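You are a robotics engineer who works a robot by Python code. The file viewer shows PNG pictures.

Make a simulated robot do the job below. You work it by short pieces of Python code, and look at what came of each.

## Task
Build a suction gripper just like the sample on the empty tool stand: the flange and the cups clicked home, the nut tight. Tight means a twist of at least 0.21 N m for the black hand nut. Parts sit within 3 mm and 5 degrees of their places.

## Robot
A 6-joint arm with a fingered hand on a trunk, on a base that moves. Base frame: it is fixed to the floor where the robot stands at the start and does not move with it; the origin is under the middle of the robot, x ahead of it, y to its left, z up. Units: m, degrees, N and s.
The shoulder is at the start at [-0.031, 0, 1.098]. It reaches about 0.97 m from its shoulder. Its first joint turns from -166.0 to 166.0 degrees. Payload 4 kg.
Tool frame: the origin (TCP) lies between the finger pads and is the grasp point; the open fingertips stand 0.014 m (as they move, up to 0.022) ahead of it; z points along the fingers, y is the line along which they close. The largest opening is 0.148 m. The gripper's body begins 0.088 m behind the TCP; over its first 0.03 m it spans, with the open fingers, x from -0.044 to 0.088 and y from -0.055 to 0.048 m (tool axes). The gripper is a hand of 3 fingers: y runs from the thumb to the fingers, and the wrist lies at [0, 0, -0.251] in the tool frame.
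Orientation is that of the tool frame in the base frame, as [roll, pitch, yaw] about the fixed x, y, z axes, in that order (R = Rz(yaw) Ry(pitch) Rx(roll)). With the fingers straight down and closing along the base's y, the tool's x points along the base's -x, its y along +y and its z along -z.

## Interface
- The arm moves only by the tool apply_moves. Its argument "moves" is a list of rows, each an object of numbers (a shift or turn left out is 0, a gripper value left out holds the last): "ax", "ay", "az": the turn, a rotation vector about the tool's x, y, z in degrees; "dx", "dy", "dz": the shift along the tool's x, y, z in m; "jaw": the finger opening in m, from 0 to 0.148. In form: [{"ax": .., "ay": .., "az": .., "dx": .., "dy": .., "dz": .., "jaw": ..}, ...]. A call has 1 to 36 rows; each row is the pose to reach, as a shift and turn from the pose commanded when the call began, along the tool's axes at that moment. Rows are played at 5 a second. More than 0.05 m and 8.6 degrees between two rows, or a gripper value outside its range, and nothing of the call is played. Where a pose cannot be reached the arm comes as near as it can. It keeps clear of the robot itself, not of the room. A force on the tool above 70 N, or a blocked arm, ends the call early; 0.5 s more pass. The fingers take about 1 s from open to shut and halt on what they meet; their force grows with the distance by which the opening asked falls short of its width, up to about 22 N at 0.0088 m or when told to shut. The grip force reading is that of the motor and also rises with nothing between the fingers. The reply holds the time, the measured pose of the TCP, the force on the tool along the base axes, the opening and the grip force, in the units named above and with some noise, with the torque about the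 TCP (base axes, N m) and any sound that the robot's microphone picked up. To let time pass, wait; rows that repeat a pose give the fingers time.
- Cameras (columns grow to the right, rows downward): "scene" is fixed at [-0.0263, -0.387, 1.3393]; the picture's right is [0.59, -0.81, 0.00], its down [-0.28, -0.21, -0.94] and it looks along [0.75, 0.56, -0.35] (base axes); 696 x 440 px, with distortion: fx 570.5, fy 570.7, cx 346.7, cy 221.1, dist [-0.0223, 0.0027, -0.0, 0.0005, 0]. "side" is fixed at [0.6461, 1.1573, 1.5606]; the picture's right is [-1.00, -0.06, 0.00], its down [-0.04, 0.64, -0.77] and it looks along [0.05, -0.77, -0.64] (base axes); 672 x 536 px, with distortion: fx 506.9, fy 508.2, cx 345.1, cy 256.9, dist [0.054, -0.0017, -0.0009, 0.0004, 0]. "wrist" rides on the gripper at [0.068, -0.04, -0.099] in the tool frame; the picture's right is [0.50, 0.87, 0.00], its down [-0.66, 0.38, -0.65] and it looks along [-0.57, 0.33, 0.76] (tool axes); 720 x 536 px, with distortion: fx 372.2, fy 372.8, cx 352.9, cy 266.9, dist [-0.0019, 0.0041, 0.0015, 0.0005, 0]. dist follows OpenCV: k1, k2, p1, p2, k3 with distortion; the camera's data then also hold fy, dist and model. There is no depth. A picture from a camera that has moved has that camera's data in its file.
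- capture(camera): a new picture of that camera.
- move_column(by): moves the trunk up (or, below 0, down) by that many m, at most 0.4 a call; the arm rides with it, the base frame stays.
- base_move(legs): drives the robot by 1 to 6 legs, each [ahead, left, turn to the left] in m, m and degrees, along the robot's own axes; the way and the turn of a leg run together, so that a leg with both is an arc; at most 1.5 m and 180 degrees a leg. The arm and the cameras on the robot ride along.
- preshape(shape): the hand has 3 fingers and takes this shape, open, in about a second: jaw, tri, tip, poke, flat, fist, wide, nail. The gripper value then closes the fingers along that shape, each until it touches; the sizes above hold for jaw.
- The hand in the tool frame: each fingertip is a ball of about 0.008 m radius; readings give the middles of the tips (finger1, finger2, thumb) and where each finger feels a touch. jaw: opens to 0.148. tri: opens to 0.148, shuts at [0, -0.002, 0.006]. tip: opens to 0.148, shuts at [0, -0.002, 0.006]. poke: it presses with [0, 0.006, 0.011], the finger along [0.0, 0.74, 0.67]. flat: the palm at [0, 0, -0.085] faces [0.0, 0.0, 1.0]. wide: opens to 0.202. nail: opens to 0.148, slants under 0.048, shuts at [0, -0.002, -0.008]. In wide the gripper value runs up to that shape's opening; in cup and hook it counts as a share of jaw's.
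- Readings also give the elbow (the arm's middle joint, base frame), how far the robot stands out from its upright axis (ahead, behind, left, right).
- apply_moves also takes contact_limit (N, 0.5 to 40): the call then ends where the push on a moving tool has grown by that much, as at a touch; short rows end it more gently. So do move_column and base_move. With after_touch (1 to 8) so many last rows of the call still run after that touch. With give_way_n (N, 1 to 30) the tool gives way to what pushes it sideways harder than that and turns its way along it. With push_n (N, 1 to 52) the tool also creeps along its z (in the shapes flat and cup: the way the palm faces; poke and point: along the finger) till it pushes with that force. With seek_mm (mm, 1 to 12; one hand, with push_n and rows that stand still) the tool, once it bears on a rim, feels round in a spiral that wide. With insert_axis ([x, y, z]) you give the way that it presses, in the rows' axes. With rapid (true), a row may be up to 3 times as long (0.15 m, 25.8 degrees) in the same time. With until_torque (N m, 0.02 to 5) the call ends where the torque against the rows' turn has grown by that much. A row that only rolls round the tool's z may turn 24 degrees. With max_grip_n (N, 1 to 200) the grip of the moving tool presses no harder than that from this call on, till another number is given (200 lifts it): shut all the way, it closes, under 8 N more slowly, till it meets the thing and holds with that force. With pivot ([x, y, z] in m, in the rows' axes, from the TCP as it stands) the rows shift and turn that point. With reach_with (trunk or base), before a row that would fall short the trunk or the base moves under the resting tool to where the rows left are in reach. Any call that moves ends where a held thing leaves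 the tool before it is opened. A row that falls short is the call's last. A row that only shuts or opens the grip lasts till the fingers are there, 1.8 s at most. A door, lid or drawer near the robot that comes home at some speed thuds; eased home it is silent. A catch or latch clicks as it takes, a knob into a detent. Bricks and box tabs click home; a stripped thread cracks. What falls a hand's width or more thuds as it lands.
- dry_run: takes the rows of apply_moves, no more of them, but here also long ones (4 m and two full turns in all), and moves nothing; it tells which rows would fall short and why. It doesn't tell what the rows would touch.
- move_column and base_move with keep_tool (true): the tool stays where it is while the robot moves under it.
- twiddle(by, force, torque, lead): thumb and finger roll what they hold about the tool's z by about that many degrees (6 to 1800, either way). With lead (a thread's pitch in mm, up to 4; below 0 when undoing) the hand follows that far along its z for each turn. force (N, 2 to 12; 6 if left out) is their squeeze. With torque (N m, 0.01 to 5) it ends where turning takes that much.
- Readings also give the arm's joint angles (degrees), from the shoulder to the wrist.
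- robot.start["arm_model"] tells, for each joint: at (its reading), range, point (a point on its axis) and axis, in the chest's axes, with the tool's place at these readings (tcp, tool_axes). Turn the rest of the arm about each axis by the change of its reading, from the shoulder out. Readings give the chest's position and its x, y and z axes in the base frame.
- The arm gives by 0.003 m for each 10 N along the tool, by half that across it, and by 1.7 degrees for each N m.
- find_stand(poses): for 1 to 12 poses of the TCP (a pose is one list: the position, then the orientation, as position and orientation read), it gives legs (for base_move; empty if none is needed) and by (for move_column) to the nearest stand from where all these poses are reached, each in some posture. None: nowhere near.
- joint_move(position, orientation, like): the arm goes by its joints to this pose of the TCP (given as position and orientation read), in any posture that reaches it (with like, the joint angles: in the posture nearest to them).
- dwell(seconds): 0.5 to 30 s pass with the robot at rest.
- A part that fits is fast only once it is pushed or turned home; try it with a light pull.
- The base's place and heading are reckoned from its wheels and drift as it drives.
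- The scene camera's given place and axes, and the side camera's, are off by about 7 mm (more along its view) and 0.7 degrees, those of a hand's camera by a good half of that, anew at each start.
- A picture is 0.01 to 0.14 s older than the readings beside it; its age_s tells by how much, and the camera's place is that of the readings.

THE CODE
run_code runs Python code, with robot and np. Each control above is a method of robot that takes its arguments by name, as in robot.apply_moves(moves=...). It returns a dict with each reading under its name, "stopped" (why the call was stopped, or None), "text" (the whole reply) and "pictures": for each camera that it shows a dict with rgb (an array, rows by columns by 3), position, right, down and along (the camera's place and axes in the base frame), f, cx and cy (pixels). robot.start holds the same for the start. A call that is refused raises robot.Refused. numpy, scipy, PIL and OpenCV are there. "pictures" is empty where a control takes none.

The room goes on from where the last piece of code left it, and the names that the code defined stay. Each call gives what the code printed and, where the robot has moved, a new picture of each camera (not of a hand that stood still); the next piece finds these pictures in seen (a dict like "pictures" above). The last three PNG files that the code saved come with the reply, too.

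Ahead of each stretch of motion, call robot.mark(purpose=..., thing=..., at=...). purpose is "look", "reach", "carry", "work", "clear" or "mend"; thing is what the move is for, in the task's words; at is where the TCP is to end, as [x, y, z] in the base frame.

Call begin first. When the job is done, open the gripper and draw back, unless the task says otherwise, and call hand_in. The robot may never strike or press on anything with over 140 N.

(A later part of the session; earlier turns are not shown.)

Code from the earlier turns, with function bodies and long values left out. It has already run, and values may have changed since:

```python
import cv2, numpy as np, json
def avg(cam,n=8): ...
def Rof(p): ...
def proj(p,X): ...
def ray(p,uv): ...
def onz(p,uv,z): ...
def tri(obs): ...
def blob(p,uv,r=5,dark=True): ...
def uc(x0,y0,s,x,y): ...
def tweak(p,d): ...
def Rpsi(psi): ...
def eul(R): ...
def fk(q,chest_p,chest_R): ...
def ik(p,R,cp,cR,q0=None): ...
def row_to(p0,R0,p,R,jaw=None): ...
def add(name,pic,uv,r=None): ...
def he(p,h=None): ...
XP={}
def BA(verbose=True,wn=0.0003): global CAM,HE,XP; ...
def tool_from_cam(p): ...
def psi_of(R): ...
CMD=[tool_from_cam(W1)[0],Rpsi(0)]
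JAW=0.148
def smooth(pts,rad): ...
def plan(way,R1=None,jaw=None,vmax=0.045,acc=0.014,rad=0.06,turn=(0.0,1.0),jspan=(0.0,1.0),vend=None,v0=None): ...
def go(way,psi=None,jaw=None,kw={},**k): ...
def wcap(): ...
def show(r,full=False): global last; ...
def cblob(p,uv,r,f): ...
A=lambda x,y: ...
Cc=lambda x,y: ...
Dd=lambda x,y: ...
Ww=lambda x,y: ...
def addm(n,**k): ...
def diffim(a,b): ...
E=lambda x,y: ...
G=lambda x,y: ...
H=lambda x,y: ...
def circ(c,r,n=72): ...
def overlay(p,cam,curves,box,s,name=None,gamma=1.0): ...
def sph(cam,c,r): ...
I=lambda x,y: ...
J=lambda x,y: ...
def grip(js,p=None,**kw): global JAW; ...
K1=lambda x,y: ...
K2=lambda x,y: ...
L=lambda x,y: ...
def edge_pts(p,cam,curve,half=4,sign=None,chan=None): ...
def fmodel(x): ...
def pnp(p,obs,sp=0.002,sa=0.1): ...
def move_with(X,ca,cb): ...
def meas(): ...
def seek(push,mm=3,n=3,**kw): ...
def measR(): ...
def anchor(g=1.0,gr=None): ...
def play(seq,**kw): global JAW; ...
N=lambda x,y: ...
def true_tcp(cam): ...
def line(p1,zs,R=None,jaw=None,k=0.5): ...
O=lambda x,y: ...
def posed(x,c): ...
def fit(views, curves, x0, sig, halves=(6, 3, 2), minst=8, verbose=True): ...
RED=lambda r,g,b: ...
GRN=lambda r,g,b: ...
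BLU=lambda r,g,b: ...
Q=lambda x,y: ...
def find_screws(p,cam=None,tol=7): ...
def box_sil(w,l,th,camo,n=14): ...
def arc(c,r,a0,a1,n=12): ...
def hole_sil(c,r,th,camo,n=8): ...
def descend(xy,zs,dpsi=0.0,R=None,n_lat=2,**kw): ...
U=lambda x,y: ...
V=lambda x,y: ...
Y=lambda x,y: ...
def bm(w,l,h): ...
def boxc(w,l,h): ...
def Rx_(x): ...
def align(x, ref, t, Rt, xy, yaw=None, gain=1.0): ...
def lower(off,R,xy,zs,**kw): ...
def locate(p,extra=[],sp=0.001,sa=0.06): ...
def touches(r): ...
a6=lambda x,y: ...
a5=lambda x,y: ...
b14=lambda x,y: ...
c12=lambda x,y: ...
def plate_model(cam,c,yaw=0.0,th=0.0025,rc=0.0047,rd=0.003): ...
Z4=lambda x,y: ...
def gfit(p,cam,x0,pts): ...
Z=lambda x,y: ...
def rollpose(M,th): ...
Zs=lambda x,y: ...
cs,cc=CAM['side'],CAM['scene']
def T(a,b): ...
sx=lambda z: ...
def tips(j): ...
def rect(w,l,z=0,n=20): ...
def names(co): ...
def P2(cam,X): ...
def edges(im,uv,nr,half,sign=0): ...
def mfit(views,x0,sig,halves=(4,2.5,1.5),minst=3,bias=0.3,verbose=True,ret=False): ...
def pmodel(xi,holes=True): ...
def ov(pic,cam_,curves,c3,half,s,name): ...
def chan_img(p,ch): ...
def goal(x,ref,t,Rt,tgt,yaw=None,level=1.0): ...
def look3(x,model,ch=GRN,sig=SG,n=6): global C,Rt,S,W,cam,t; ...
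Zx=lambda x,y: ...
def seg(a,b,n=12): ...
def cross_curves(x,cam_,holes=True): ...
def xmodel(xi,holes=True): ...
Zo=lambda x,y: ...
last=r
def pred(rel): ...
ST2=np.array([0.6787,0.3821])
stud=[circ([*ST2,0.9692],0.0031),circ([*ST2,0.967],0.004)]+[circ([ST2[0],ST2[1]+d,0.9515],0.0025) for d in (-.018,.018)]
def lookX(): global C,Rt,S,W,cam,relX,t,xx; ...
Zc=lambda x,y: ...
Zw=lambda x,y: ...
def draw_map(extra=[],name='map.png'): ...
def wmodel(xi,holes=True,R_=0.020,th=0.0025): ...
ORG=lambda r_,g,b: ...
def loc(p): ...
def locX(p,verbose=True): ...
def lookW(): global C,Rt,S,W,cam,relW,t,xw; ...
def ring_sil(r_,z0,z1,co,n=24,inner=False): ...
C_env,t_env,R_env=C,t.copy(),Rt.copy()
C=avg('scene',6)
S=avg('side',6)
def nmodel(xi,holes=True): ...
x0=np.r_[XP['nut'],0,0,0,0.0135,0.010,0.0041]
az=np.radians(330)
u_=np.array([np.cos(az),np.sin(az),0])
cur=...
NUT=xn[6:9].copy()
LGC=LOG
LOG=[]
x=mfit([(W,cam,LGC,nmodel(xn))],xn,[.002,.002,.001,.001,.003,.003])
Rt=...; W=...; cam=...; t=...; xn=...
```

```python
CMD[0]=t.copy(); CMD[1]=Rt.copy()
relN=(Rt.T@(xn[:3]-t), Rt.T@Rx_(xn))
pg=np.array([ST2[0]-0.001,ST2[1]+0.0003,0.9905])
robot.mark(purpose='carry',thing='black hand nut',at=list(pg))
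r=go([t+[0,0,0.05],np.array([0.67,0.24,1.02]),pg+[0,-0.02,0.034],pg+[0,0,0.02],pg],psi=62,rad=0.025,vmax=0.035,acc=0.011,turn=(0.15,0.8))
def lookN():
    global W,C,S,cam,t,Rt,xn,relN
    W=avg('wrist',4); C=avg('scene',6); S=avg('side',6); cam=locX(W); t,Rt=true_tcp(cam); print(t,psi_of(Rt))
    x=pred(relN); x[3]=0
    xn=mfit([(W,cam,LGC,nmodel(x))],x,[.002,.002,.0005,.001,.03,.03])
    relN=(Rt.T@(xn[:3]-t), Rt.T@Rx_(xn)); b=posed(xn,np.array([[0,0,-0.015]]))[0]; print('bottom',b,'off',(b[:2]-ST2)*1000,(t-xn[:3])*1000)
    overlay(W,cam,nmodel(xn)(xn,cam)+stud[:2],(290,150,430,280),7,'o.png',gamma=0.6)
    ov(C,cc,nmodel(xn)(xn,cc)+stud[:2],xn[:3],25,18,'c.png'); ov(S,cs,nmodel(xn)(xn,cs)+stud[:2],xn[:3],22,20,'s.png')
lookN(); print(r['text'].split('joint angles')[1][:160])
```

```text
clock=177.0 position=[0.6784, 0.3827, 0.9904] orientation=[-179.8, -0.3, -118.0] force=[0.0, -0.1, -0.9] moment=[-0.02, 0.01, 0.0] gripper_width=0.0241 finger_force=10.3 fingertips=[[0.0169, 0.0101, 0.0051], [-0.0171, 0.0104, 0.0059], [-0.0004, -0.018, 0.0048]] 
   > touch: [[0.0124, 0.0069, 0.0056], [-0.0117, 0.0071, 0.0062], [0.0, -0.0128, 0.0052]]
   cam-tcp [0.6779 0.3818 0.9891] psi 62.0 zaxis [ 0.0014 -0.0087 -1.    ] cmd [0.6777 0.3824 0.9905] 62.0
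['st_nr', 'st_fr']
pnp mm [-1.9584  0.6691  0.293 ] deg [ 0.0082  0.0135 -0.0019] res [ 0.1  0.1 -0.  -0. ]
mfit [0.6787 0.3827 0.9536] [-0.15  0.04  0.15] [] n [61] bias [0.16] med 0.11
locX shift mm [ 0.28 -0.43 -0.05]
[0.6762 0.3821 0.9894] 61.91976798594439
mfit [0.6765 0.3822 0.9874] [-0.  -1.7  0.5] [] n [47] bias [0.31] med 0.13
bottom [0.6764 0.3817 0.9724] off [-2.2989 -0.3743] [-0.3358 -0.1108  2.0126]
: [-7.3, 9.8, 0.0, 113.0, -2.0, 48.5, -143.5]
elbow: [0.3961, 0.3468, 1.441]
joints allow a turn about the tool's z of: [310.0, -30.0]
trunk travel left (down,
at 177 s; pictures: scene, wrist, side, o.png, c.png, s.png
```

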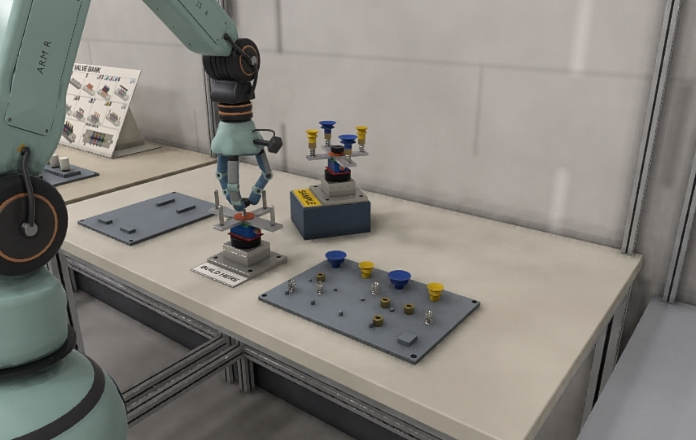

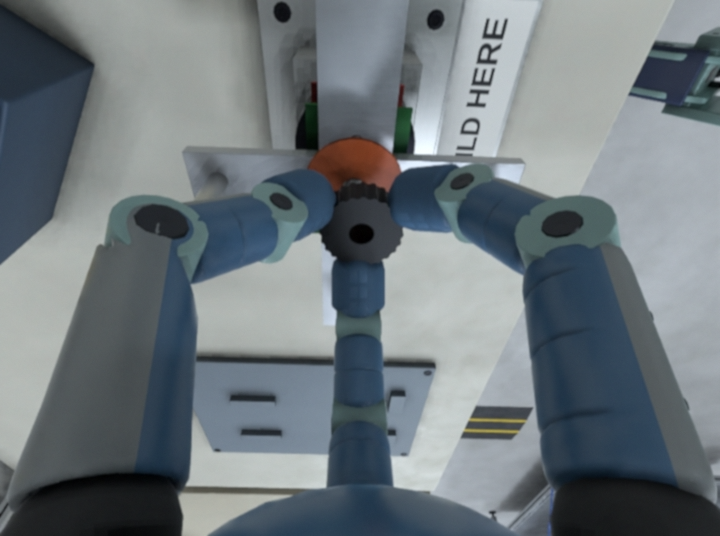

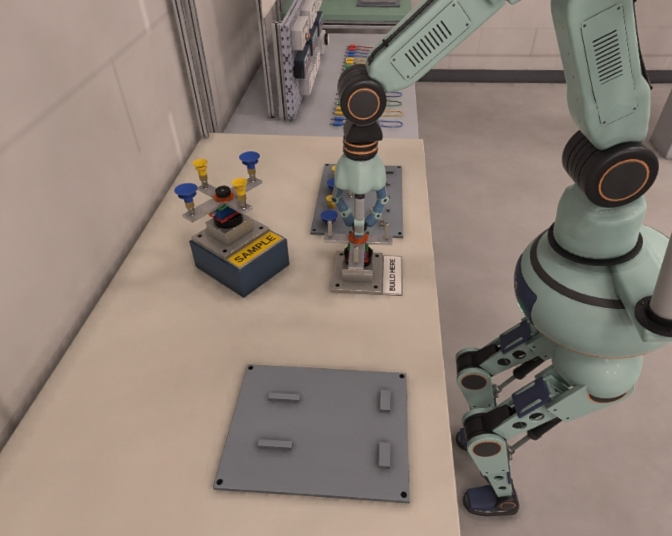

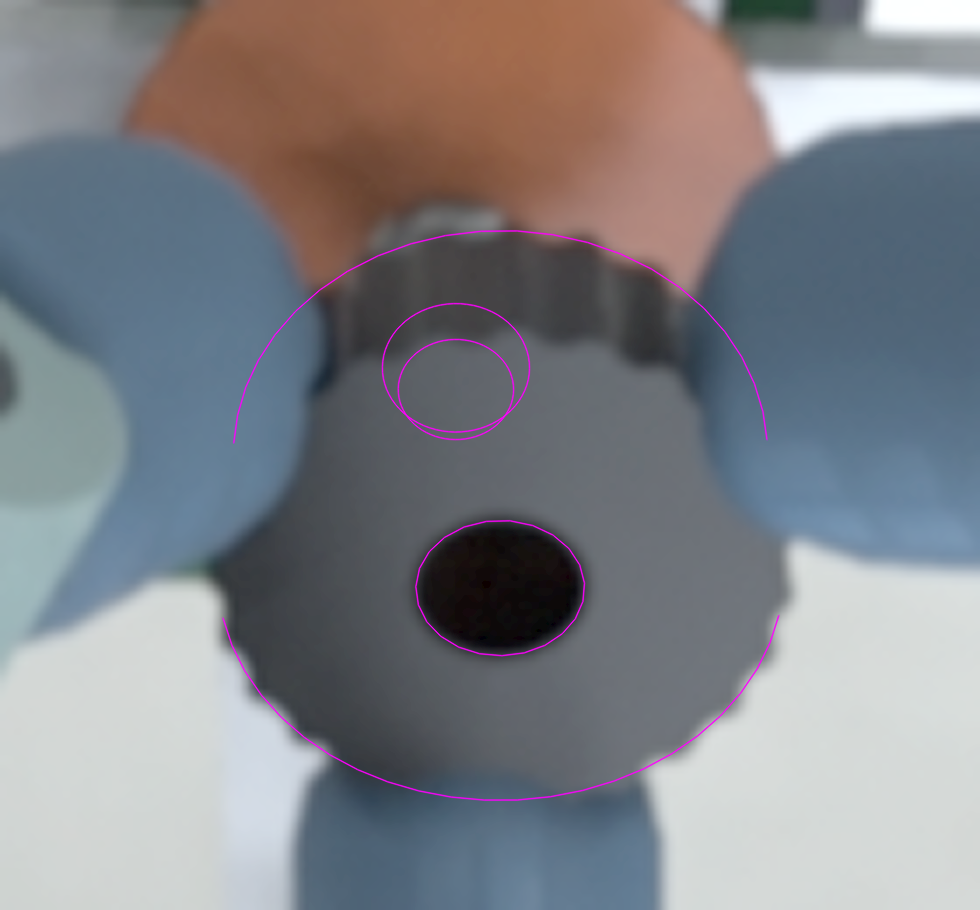

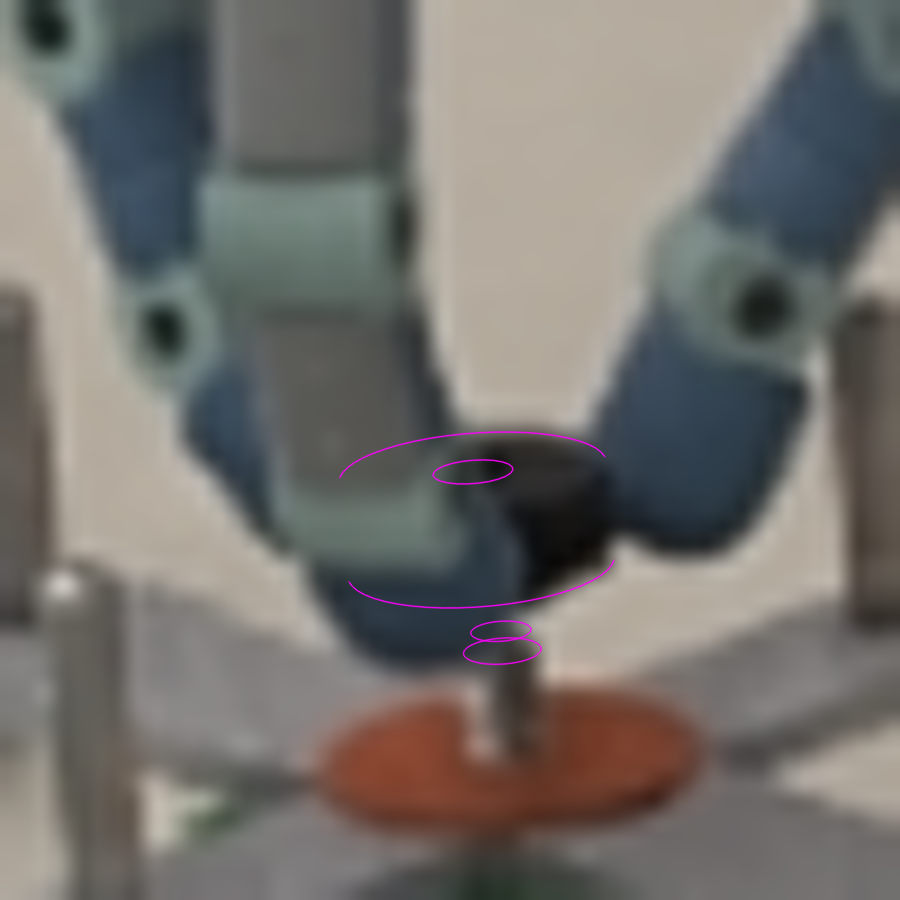

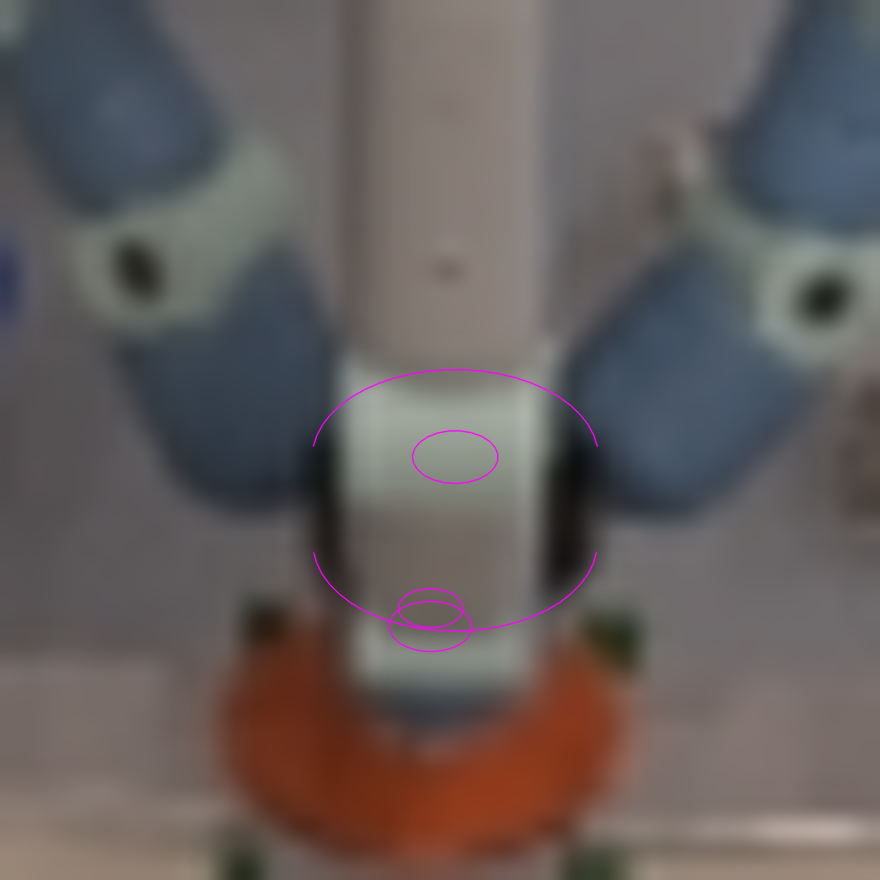

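```python
CMD[0]=t.copy(); CMD[1]=Rt.copy()
pg=t+[0.0021,0.0001,-0.002]; Rg=Rpsi(62)
robot.mark(purpose='carry',thing='black hand nut',at=list(pg))
r=play([(t+(pg-t)*0.6,Rg,None),(pg,Rg,None)])
lookN()
```

```text
clock=177.7 position=[0.6806, 0.3824, 0.9867] orientation=[179.9, 0.1, -117.9] force=[-0.5, 0.1, -1.1] moment=[0.0, -0.02, 0.0] gripper_width=0.0235 finger_force=10.2 fingertips=[[0.0169, 0.0101, 0.0051], [-0.0149, 0.01, 0.0055], [0.0007, -0.0184, 0.0059]] 
   > touch: [[0.0116, 0.0067, 0.0051], [-0.0118, 0.0073, 0.0057], [-0.0007, -0.013, 0.0058]]
   cam-tcp [0.68   0.3816 0.9868] psi 61.98 zaxis [ 0.0027  0.0022 -1.    ] cmd [0.6783 0.3822 0.9874] 62.0
['st_nr', 'st_fr']
pnp mm [-1.4338  0.3097  0.1115] deg [0.0042 0.0118 0.0016] res [0. 0. 0. 0.]
mfit [0.6787 0.3826 0.9539] [-0.16  0.07  0.15] [] n [66] bias [0.16] med 0.15
locX shift mm [ 0.3  -0.32 -0.32]
[0.6789 0.3816 0.9866] 61.9115789628979
mfit [0.6792 0.3816 0.9846] [-0.   -1.66  1.18] [] n [43] bias [0.29] med 0.11
bottom [0.6789 0.3812 0.9696] off [ 0.1872 -0.9072] [-0.3019 -0.0368  1.9433]
at 178 s; pictures: scene, wrist, side, o.png, c.png, s.png
```

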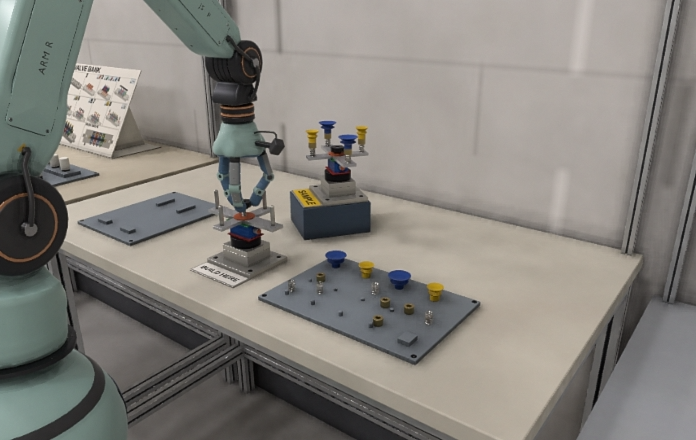

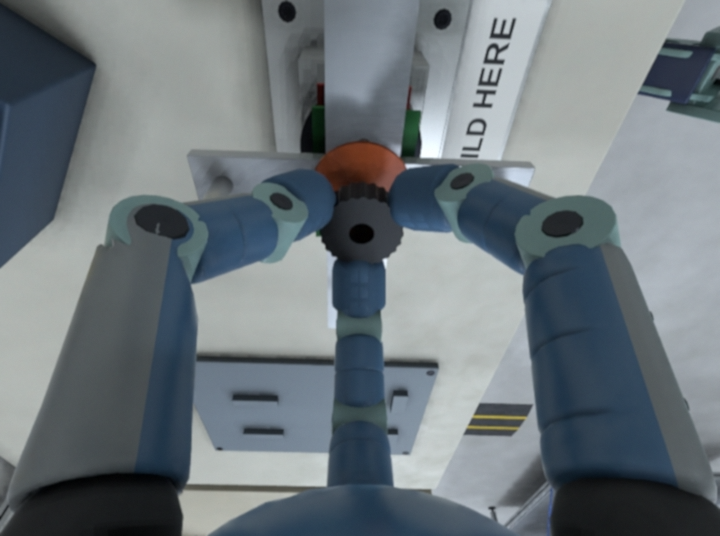

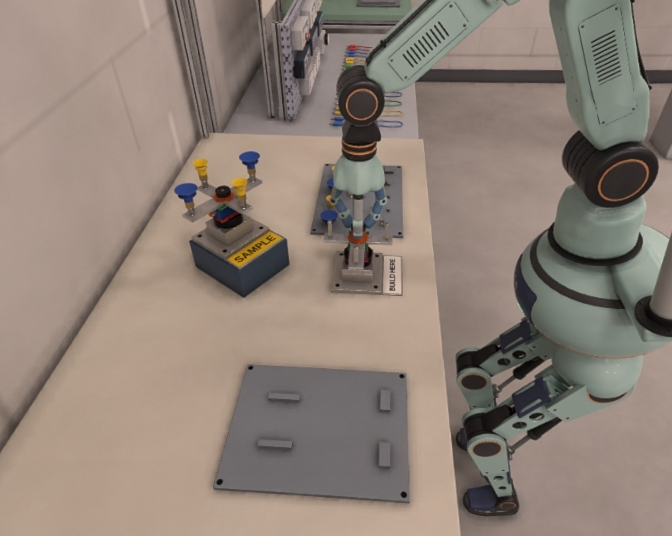

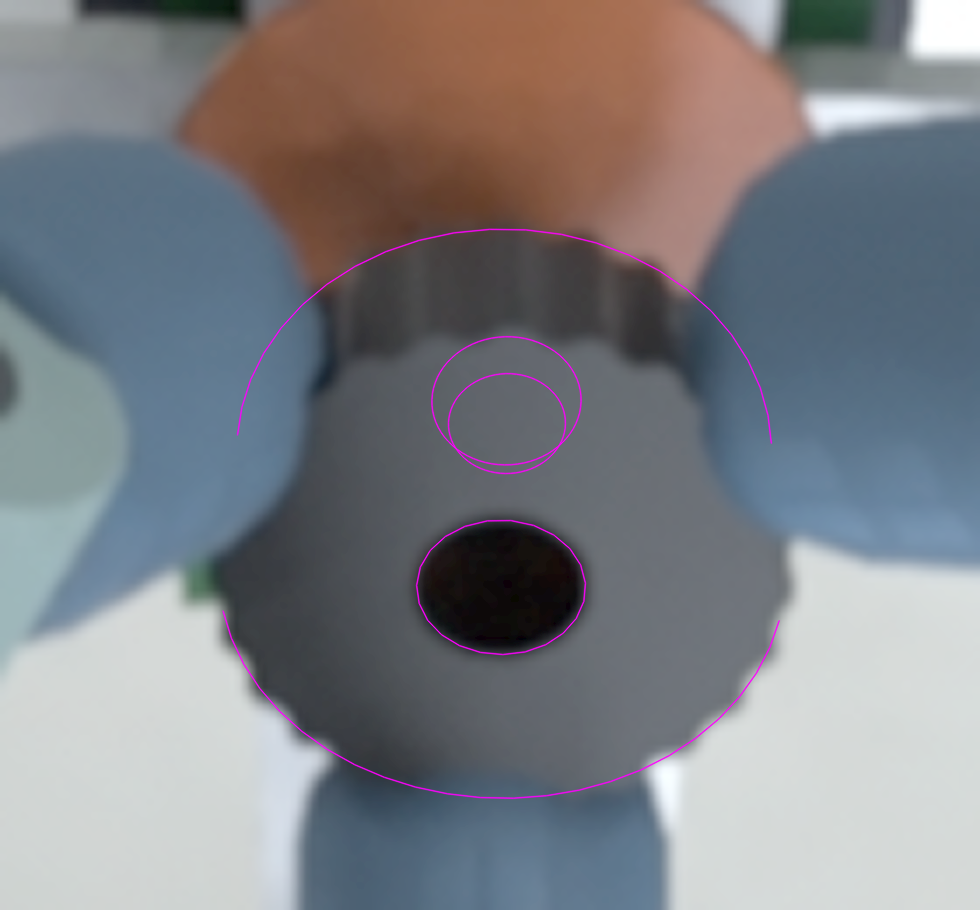

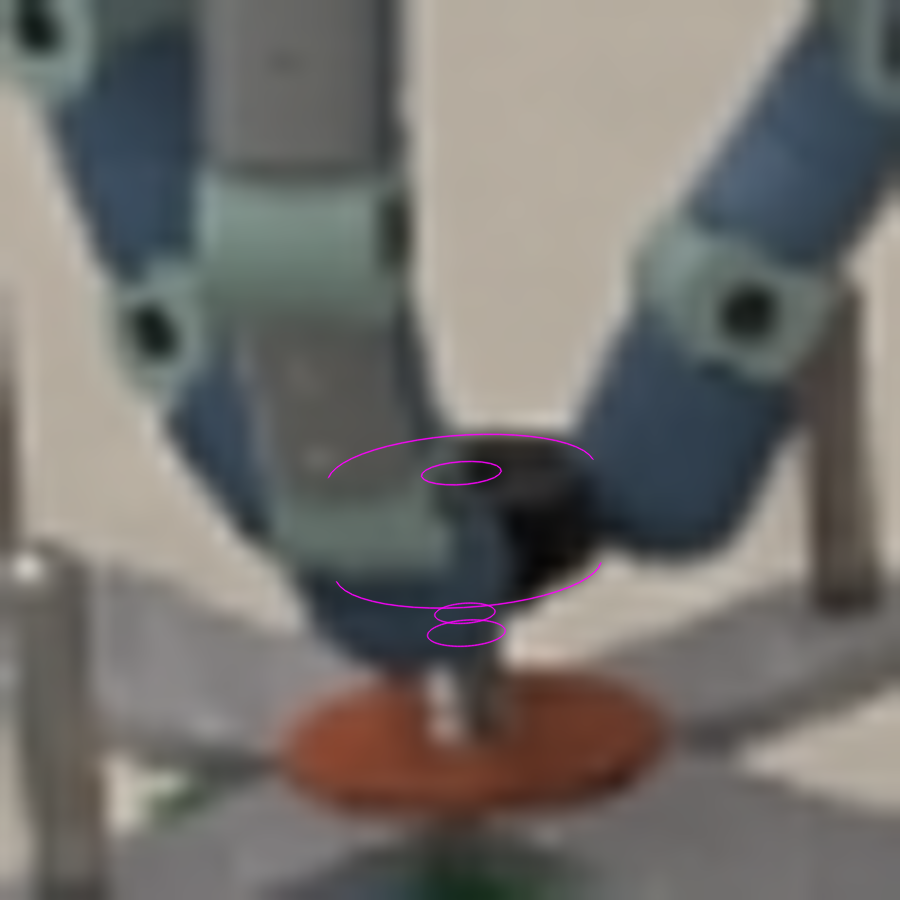

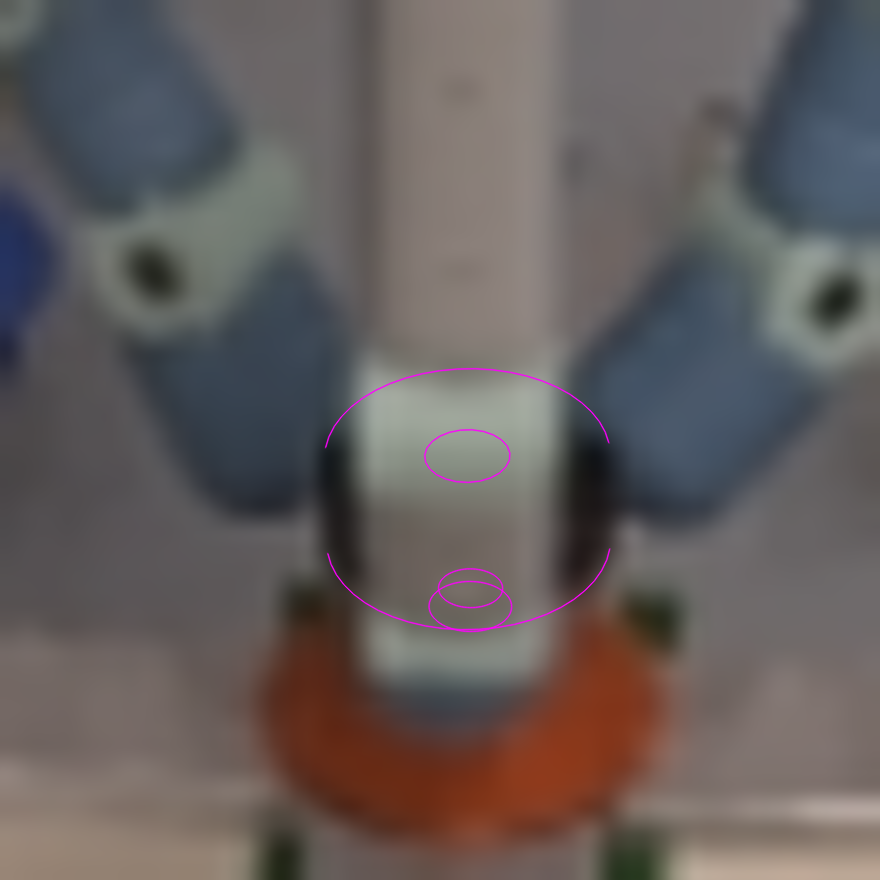

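```python
CMD[0]=t.copy(); CMD[1]=Rt.copy(); p0=t.copy()
d=np.array([-0.0003,0.0006,0])
robot.mark(purpose='carry',thing='black hand nut',at=list(p0+d-[0,0,0.005]))
r=play([(p0+d-[0,0,z],Rg,None) for z in (0.0003,0.0015,0.003,0.0045,0.006,0.0075,0.009,0.0105)],contact_limit=3)
print(r['text'][-300:])
lookN()
```

```text
clock=180.1 position=[0.6804, 0.3822, 0.9753] orientation=[-180.0, 0.0, -118.0] force=[-3.1, -2.2, -0.3] moment=[-0.02, -0.03, 0.0] gripper_width=0.0235 finger_force=9.8 fingertips=[[0.0169, 0.0101, 0.0051], [-0.0163, 0.0086, 0.0039], [0.0007, -0.0184, 0.0059]] 
   > touch: [[0.0127, 0.0073, 0.0045], [-0.0112, 0.0076, 0.0055], [-0.0004, -0.0134, 0.0061]]
   > stopped in row 8: the force on the tool changed by as much as was asked; the commanded pose now lies on the row's line, as far along as the tool got
   STOPPED stopped in row 8: the force on the tool changed by as much as was asked; the commanded pose now lies on the row's line, as far along as the tool got
   cam-tcp [0.6792 0.382  0.9757] psi 62.02 zaxis [ 0.0026  0.0002 -1.    ] cmd [0.6786 0.3822 0.9761] 62.0
 0.293, 0.334, 0.26]
chest position: [0.212, 0.3309, 1.1035]
chest axes: [[0.9881, -0.0002, -0.1539], [0.0003, 1.0, 0.0002], [0.1539, -0.0002, 0.9881]]
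stopped in row 8: the force on the tool changed by as much as was asked; the commanded pose now lies on the row's line, as far along as the tool got
['st_nr', 'st_fr']
pnp mm [-0.6049  0.6394  0.7588] deg [ 0.0081  0.0081 -0.0049] res [ 0.1  0.1 -0.1 -0. ]
mfit [0.6787 0.3827 0.9535] [-0.13  0.05  0.15] [] n [74] bias [0.15] med 0.17
locX shift mm [ 0.3  -0.4   0.14]
[0.6789 0.3822 0.9766] 61.92223319459743
mfit [0.6789 0.3815 0.9746] [-0.   -0.13  1.6 ] [] n [35] bias [0.18] med 0.21
bottom [0.6785 0.3814 0.9596] off [-0.1999 -0.6525] [-0.0495  0.7636  1.9908]
at 180 s; pictures: scene, wrist, side, o.png, c.png, s.png
```

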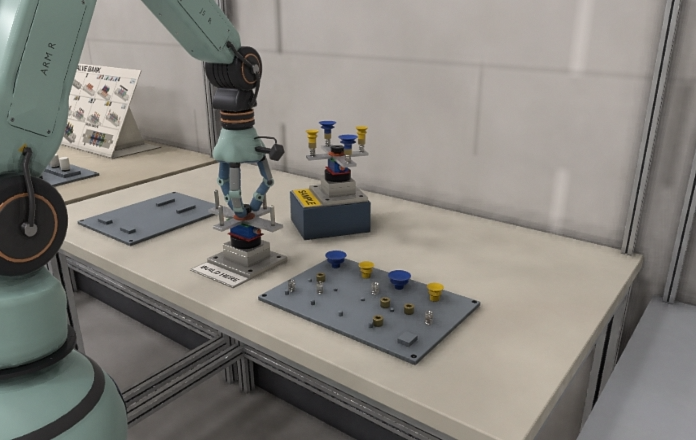

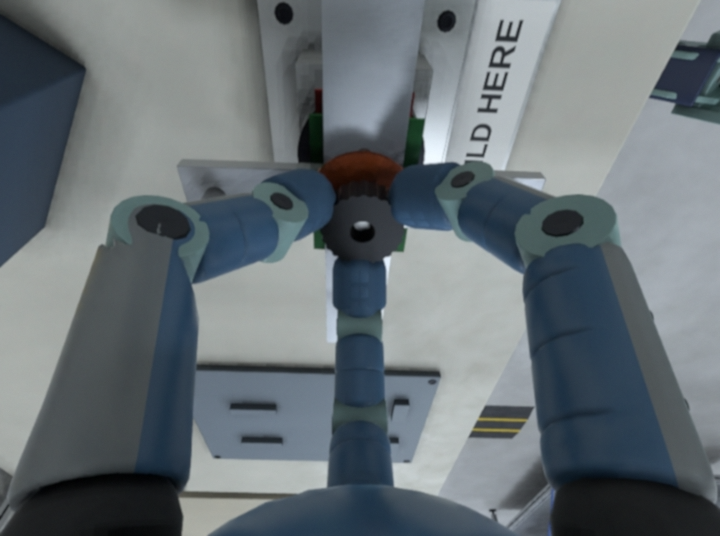

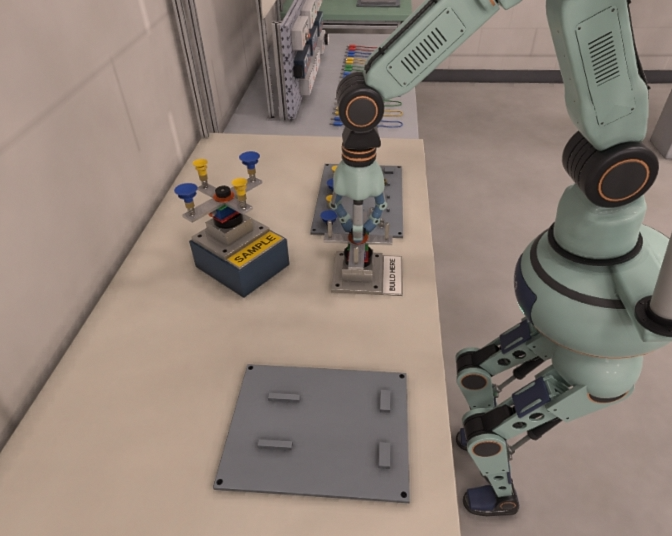

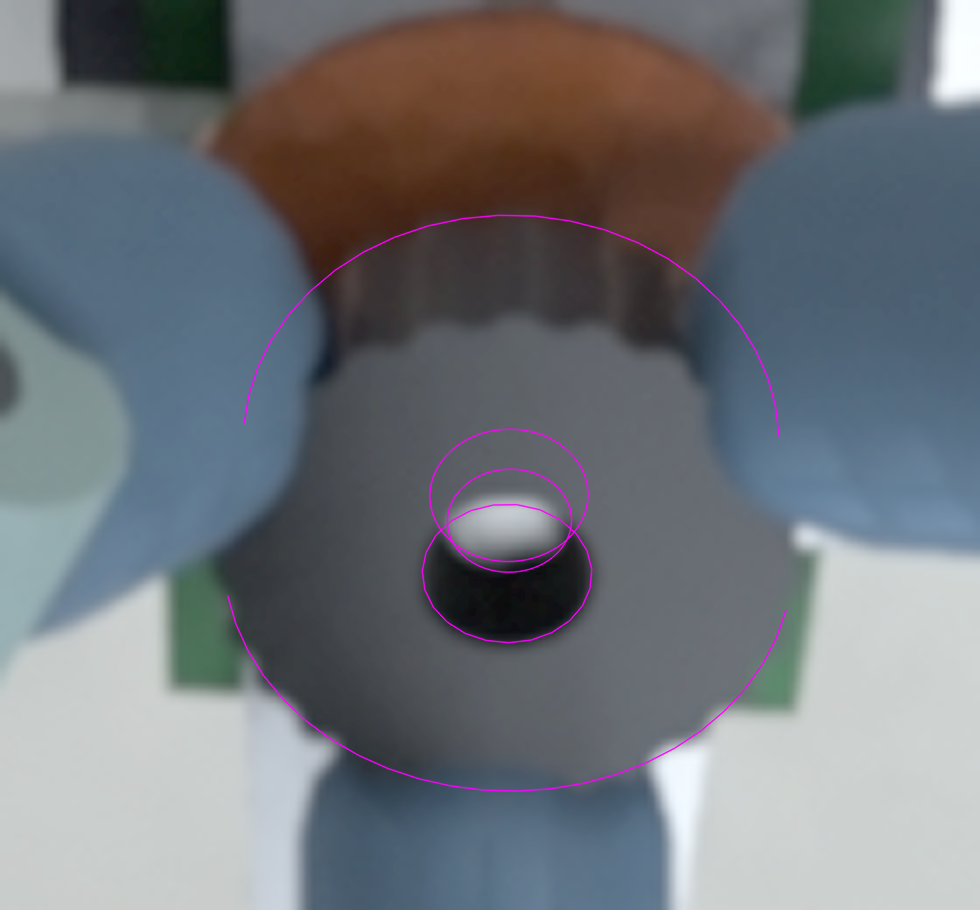

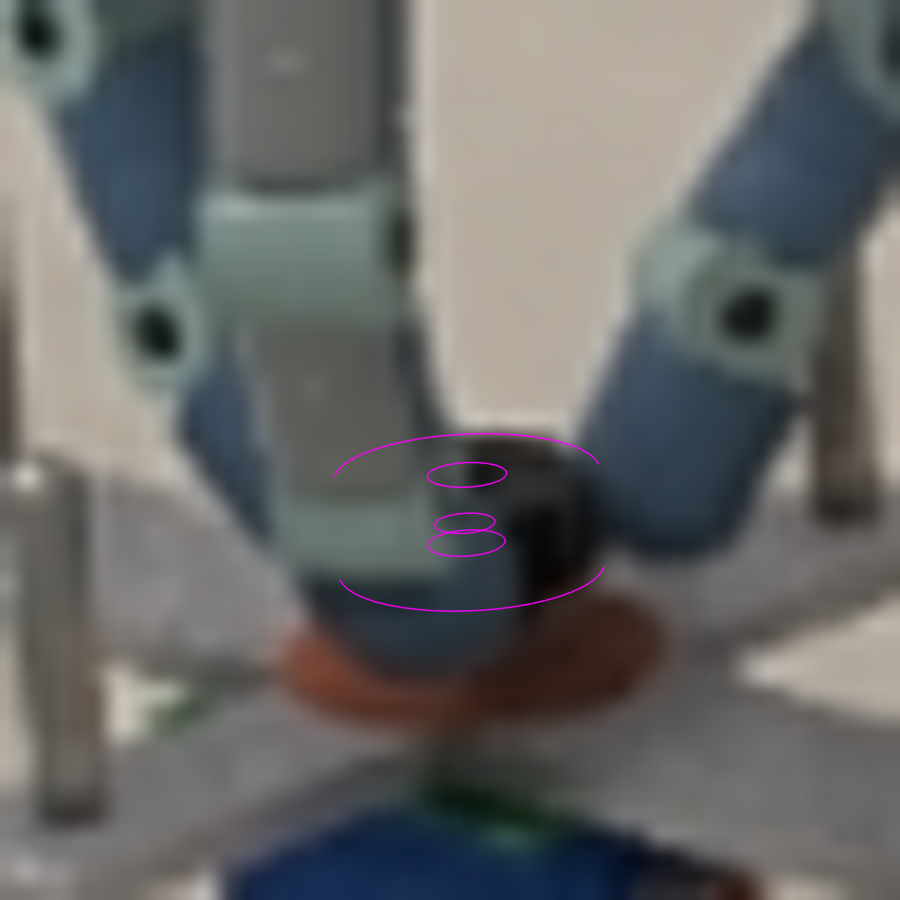

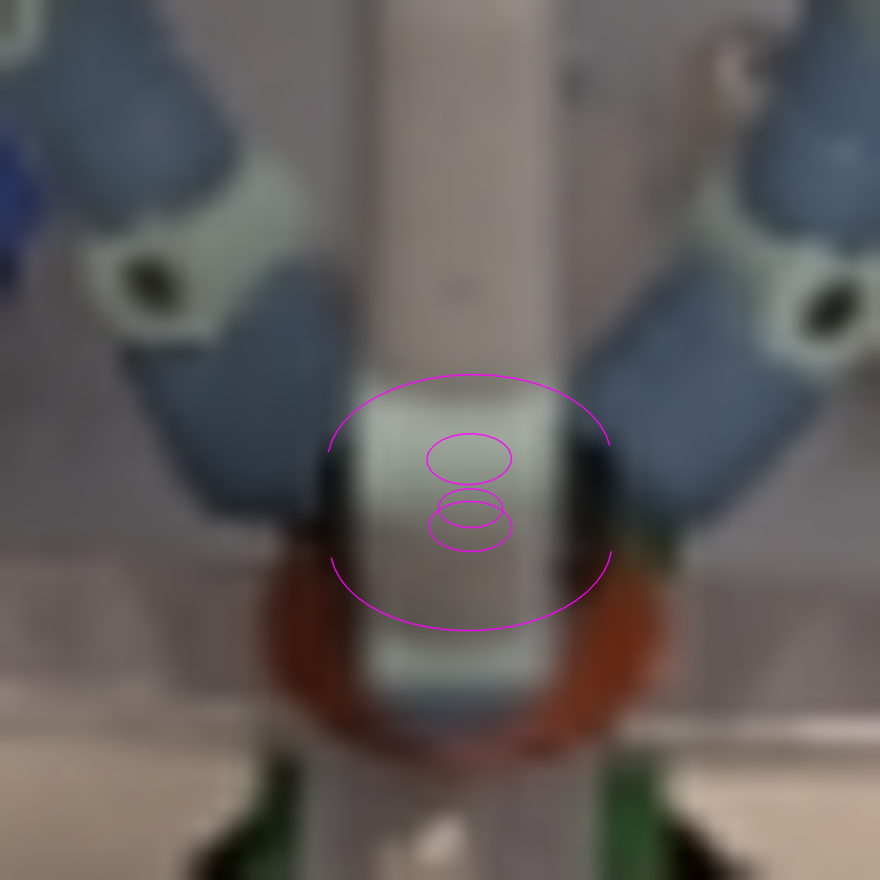

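```python
CMD[0]=t.copy(); CMD[1]=Rt.copy()
def turn(angs,d=(0,0,0),dz_per_turn=0.0,jaw=None,**kw):
    """roll about the tool's z (positive = clockwise from above); d = base-frame shift"""
    global last,JAW
    dl=CMD[1].T@np.array(d,float); rows=[]
    for i,a in enumerate(angs):
        u=min(1,(i+1)/2)
        row=dict(az=float(a),dx=float(dl[0]*u),dy=float(dl[1]*u),dz=float(dl[2]*u+dz_per_turn*a/360))
        if jaw is not None: row['jaw']=jaw; JAW=jaw
        rows.append(row)
    r=robot.apply_moves(moves=rows,**kw); last=r
    p_,R_=tool_from_cam(wcap()); CMD[0]=p_; CMD[1]=R_
    show(r); print('   j7',r['joint angles'][-1] if 'joint angles' in r else r['text'].split('joint angles')[1][:60]); return r
robot.mark(purpose='work',thing='black hand nut',at=[ST2[0],ST2[1],0.975])
angs=np.cumsum([4,8,12]+[16]*16+[12,6])
print(angs[-1])
r=turn(angs,d=(-0.0005,-0.0004,0),push_n=2,until_torque=0.12)
print(r['text'][-400:])
lookN()
```

```text
298
clock=184.7 position=[0.6793, 0.3823, 0.9758] orientation=[179.7, 0.2, -56.0] force=[-0.2, 0.5, 1.4] moment=[0.01, 0.01, 0.06] gripper_width=0.024 finger_force=9.6 fingertips=[[0.0169, 0.0101, 0.0051], [-0.0159, 0.0104, 0.0059], [0.001, -0.0178, 0.0048]] 
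   > touch: [[0.0117, 0.0066, 0.0054], [-0.0125, 0.007, 0.0048], [0.0001, -0.0128, 0.005]]
   cam-tcp [0.6802 0.3826 0.9757] psi 123.95 zaxis [-0.0053 -0.     -1.    ] cmd [0.6802 0.3826 0.9757] 123.95
   j7 153.8
05]]
joint angles: [-7.0, 11.5, 0.0, 113.2, -1.4, 46.8, 153.8]
elbow: [0.406, 0.3458, 1.4375]
joints allow a turn about the tool's z of: [20.0, -320.0]
trunk travel left (down, up): [-0.25, 0.067]
robot x, y, heading: [0.273, 0.336, 0.1]
stands out: [0.507, 0.293, 0.334, 0.26]
chest position: [0.2122, 0.3312, 1.1036]
chest axes: [[0.9881, -0.0003, -0.154], [0.0003, 1.0, 0.0], [0.154, 0.0, 0.9881]]
mfit [0.6803 0.383  0.9542] [-0.39  0.02  0.13] [] n [80] bias [0.15] med 0.15
locX shift mm [-1.26 -0.67 -0.59]
[0.679  0.3819 0.9751] 124.11685714869803
mfit [0.6788 0.3822 0.9732] [ 0.   -0.57  1.54] [] n [34] bias [0.18] med 0.16
bottom [0.6784 0.382  0.9582] off [-0.3342 -0.0773] [ 0.2161 -0.2221  1.9136]
at 185 s; pictures: scene, wrist, side, o.png, c.png, s.png
```

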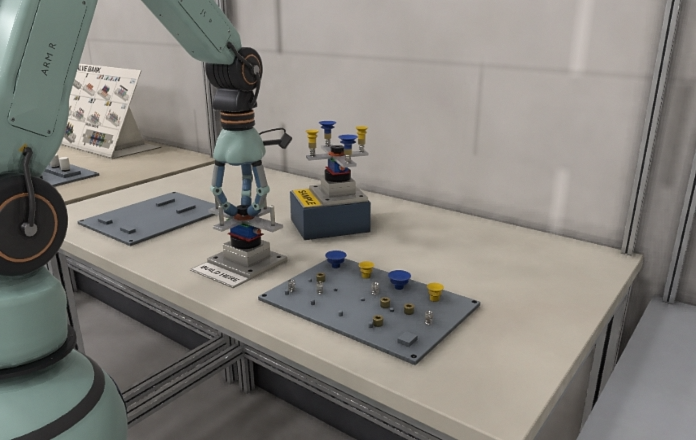

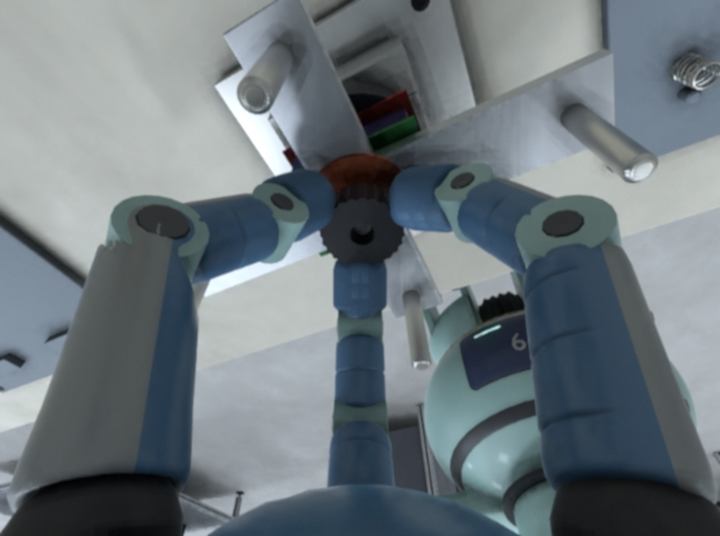

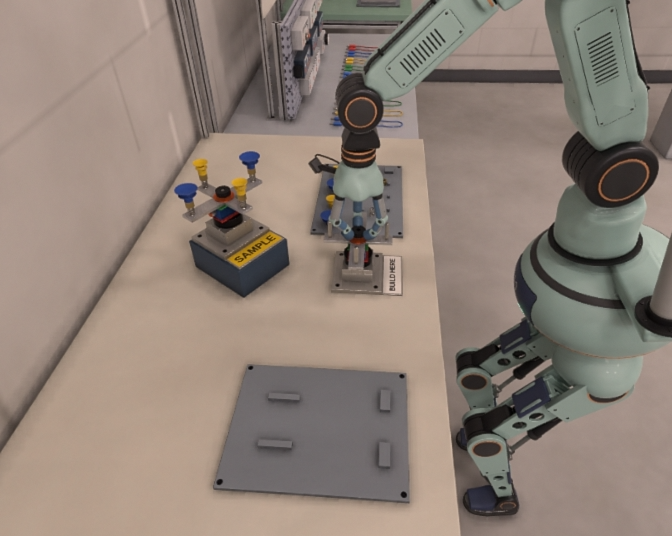

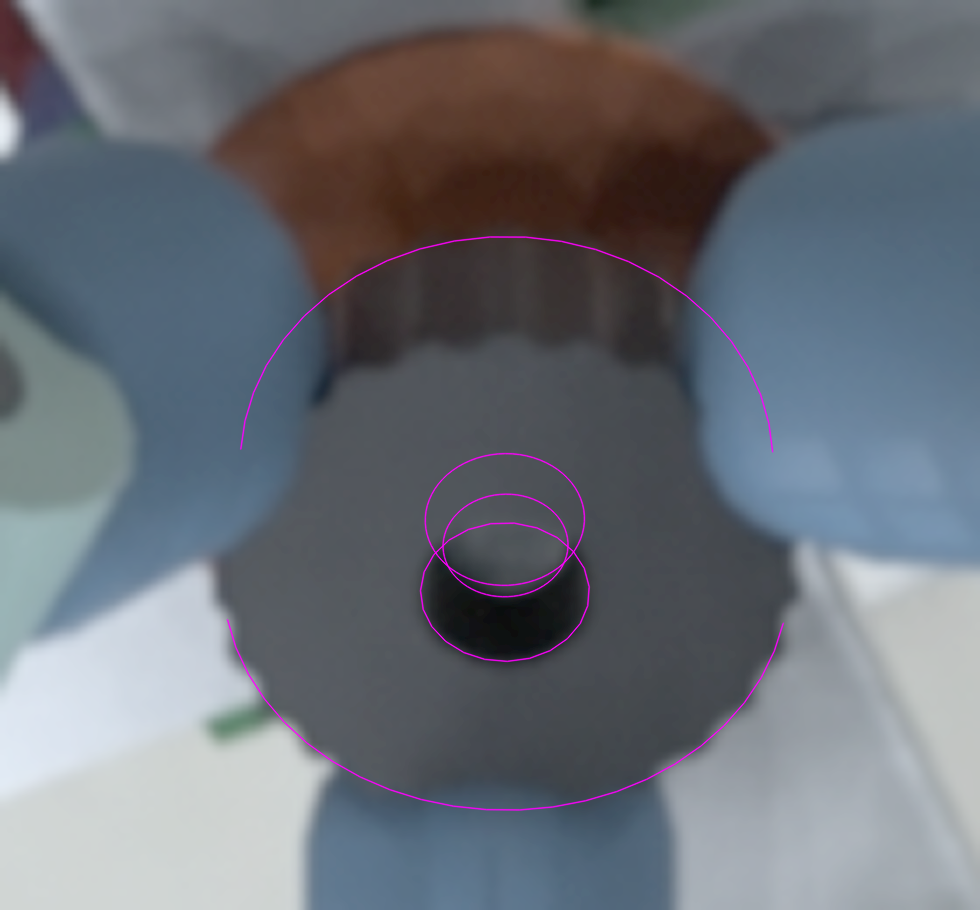

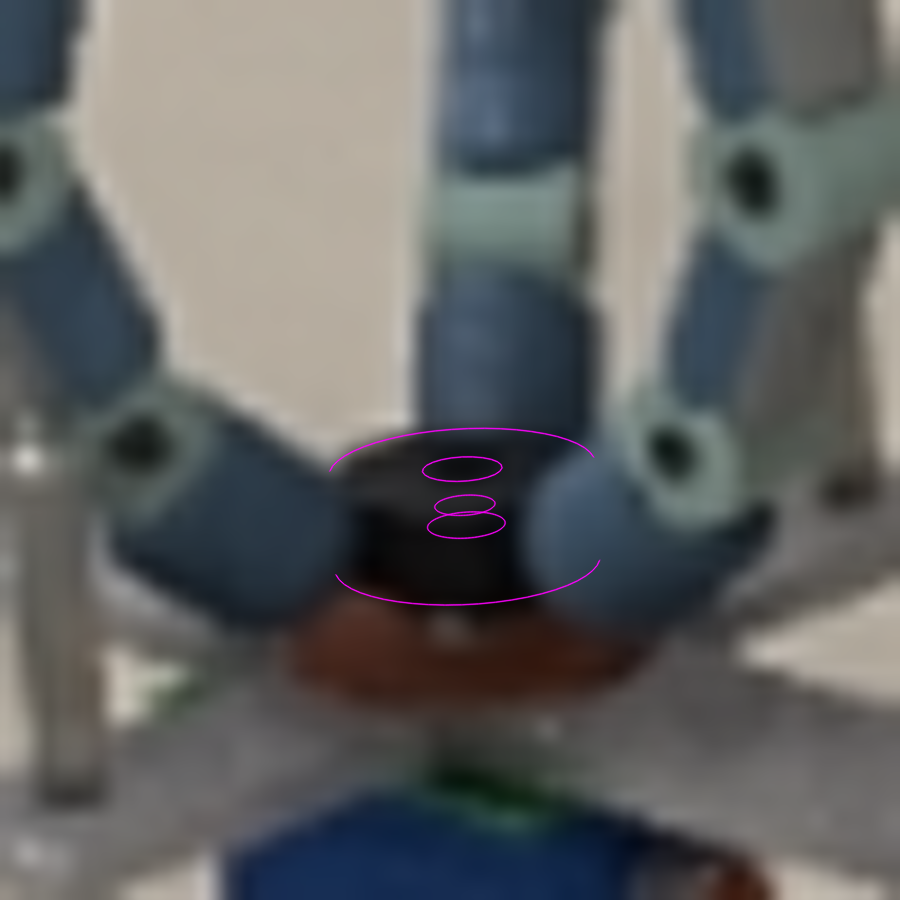

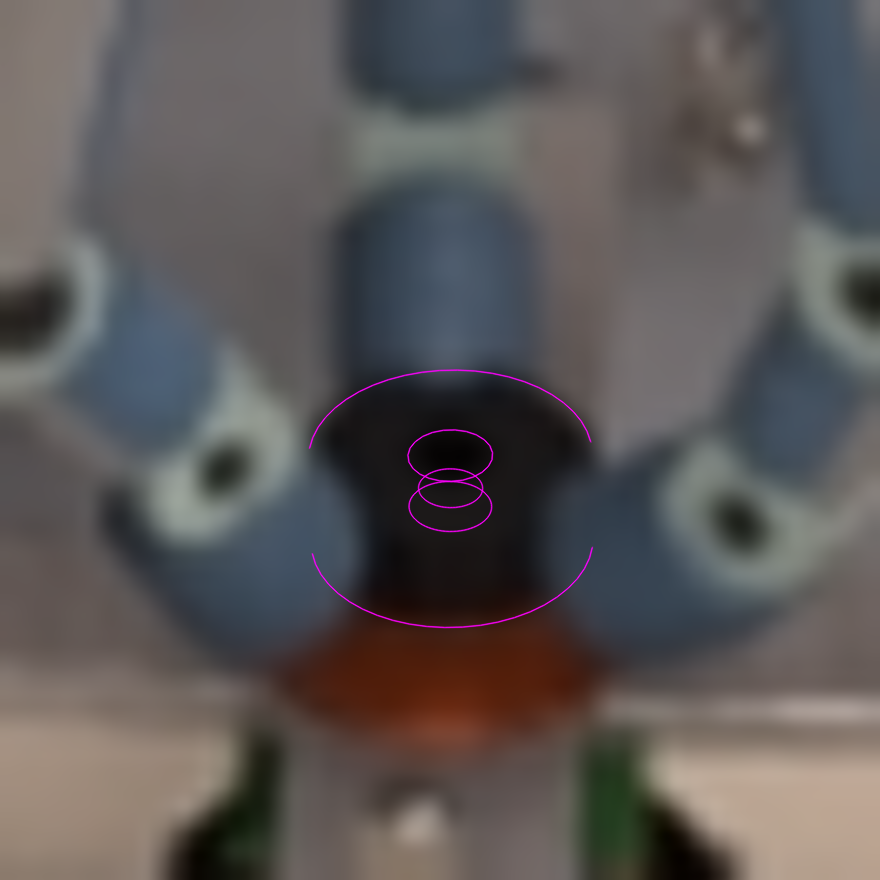

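```python
def rewind(total=305):
    global last,JAW
    a=np.cumsum([8,16]+[23]*11+[18,10]); a=-a*total/a[-1]
    rows=[dict(jaw=0.030)]+[dict(az=float(x_),jaw=0.030) for x_ in a]
    r=robot.apply_moves(moves=rows,max_grip_n=200); last=r; JAW=0.030
    p_,R_=tool_from_cam(wcap()); CMD[0]=p_; CMD[1]=R_; show(r); print('   j7',r['joint angles'][-1]); return r
robot.mark(purpose='work',thing='black hand nut',at=[ST2[0],ST2[1],0.975])
r=rewind()
W=avg('wrist',4); cam=locX(W); t,Rt=true_tcp(cam); print(t,psi_of(Rt))
xn=mfit([(W,cam,LGC,nmodel(xn))],np.r_[ST2,xn[2],0,0,0],[.0003,.0003,.002,.001,.003,.003]); print((t-xn[:3])*1000)
overlay(W,cam,nmodel(xn)(xn,cam)+stud[:2],(290,150,430,280),7,'o.png',gamma=0.6)
```

```text
clock=188.9 position=[0.6792, 0.3836, 0.9753] orientation=[179.7, -0.1, -110.5] force=[0.3, -0.5, -0.6] moment=[0.0, 0.01, 0.0] gripper_width=0.031 finger_force=0.0 fingertips=[[0.0198, 0.0105, 0.0059], [-0.0195, 0.0113, 0.0063], [-0.0006, -0.0233, 0.0053]] 
   cam-tcp [0.6799 0.3825 0.9739] psi 69.39 zaxis [-0.0072 -0.0005 -1.    ] cmd [0.6799 0.3825 0.9739] 69.39
   j7 -151.5
['st_nr']
pnp mm [-1.6224  0.7589  0.3059] deg [ 0.0083  0.0122 -0.0007] res [0.1 0.1]
mfit [0.6788 0.3829 0.9534] [0.24 0.07 0.09] [] n [72] bias [0.15] med 0.21
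locX shift mm [ 0.19 -0.54  0.2 ]
[0.6784 0.3827 0.9744] 68.93051736611417
mfit [0.6788 0.3818 0.9732] [-0.    0.02 -0.01] [] n [44] bias [0.12] med 0.2
[-0.4098  0.9041  1.1357]
at 189 s; pictures: scene, wrist, side, o.png
```

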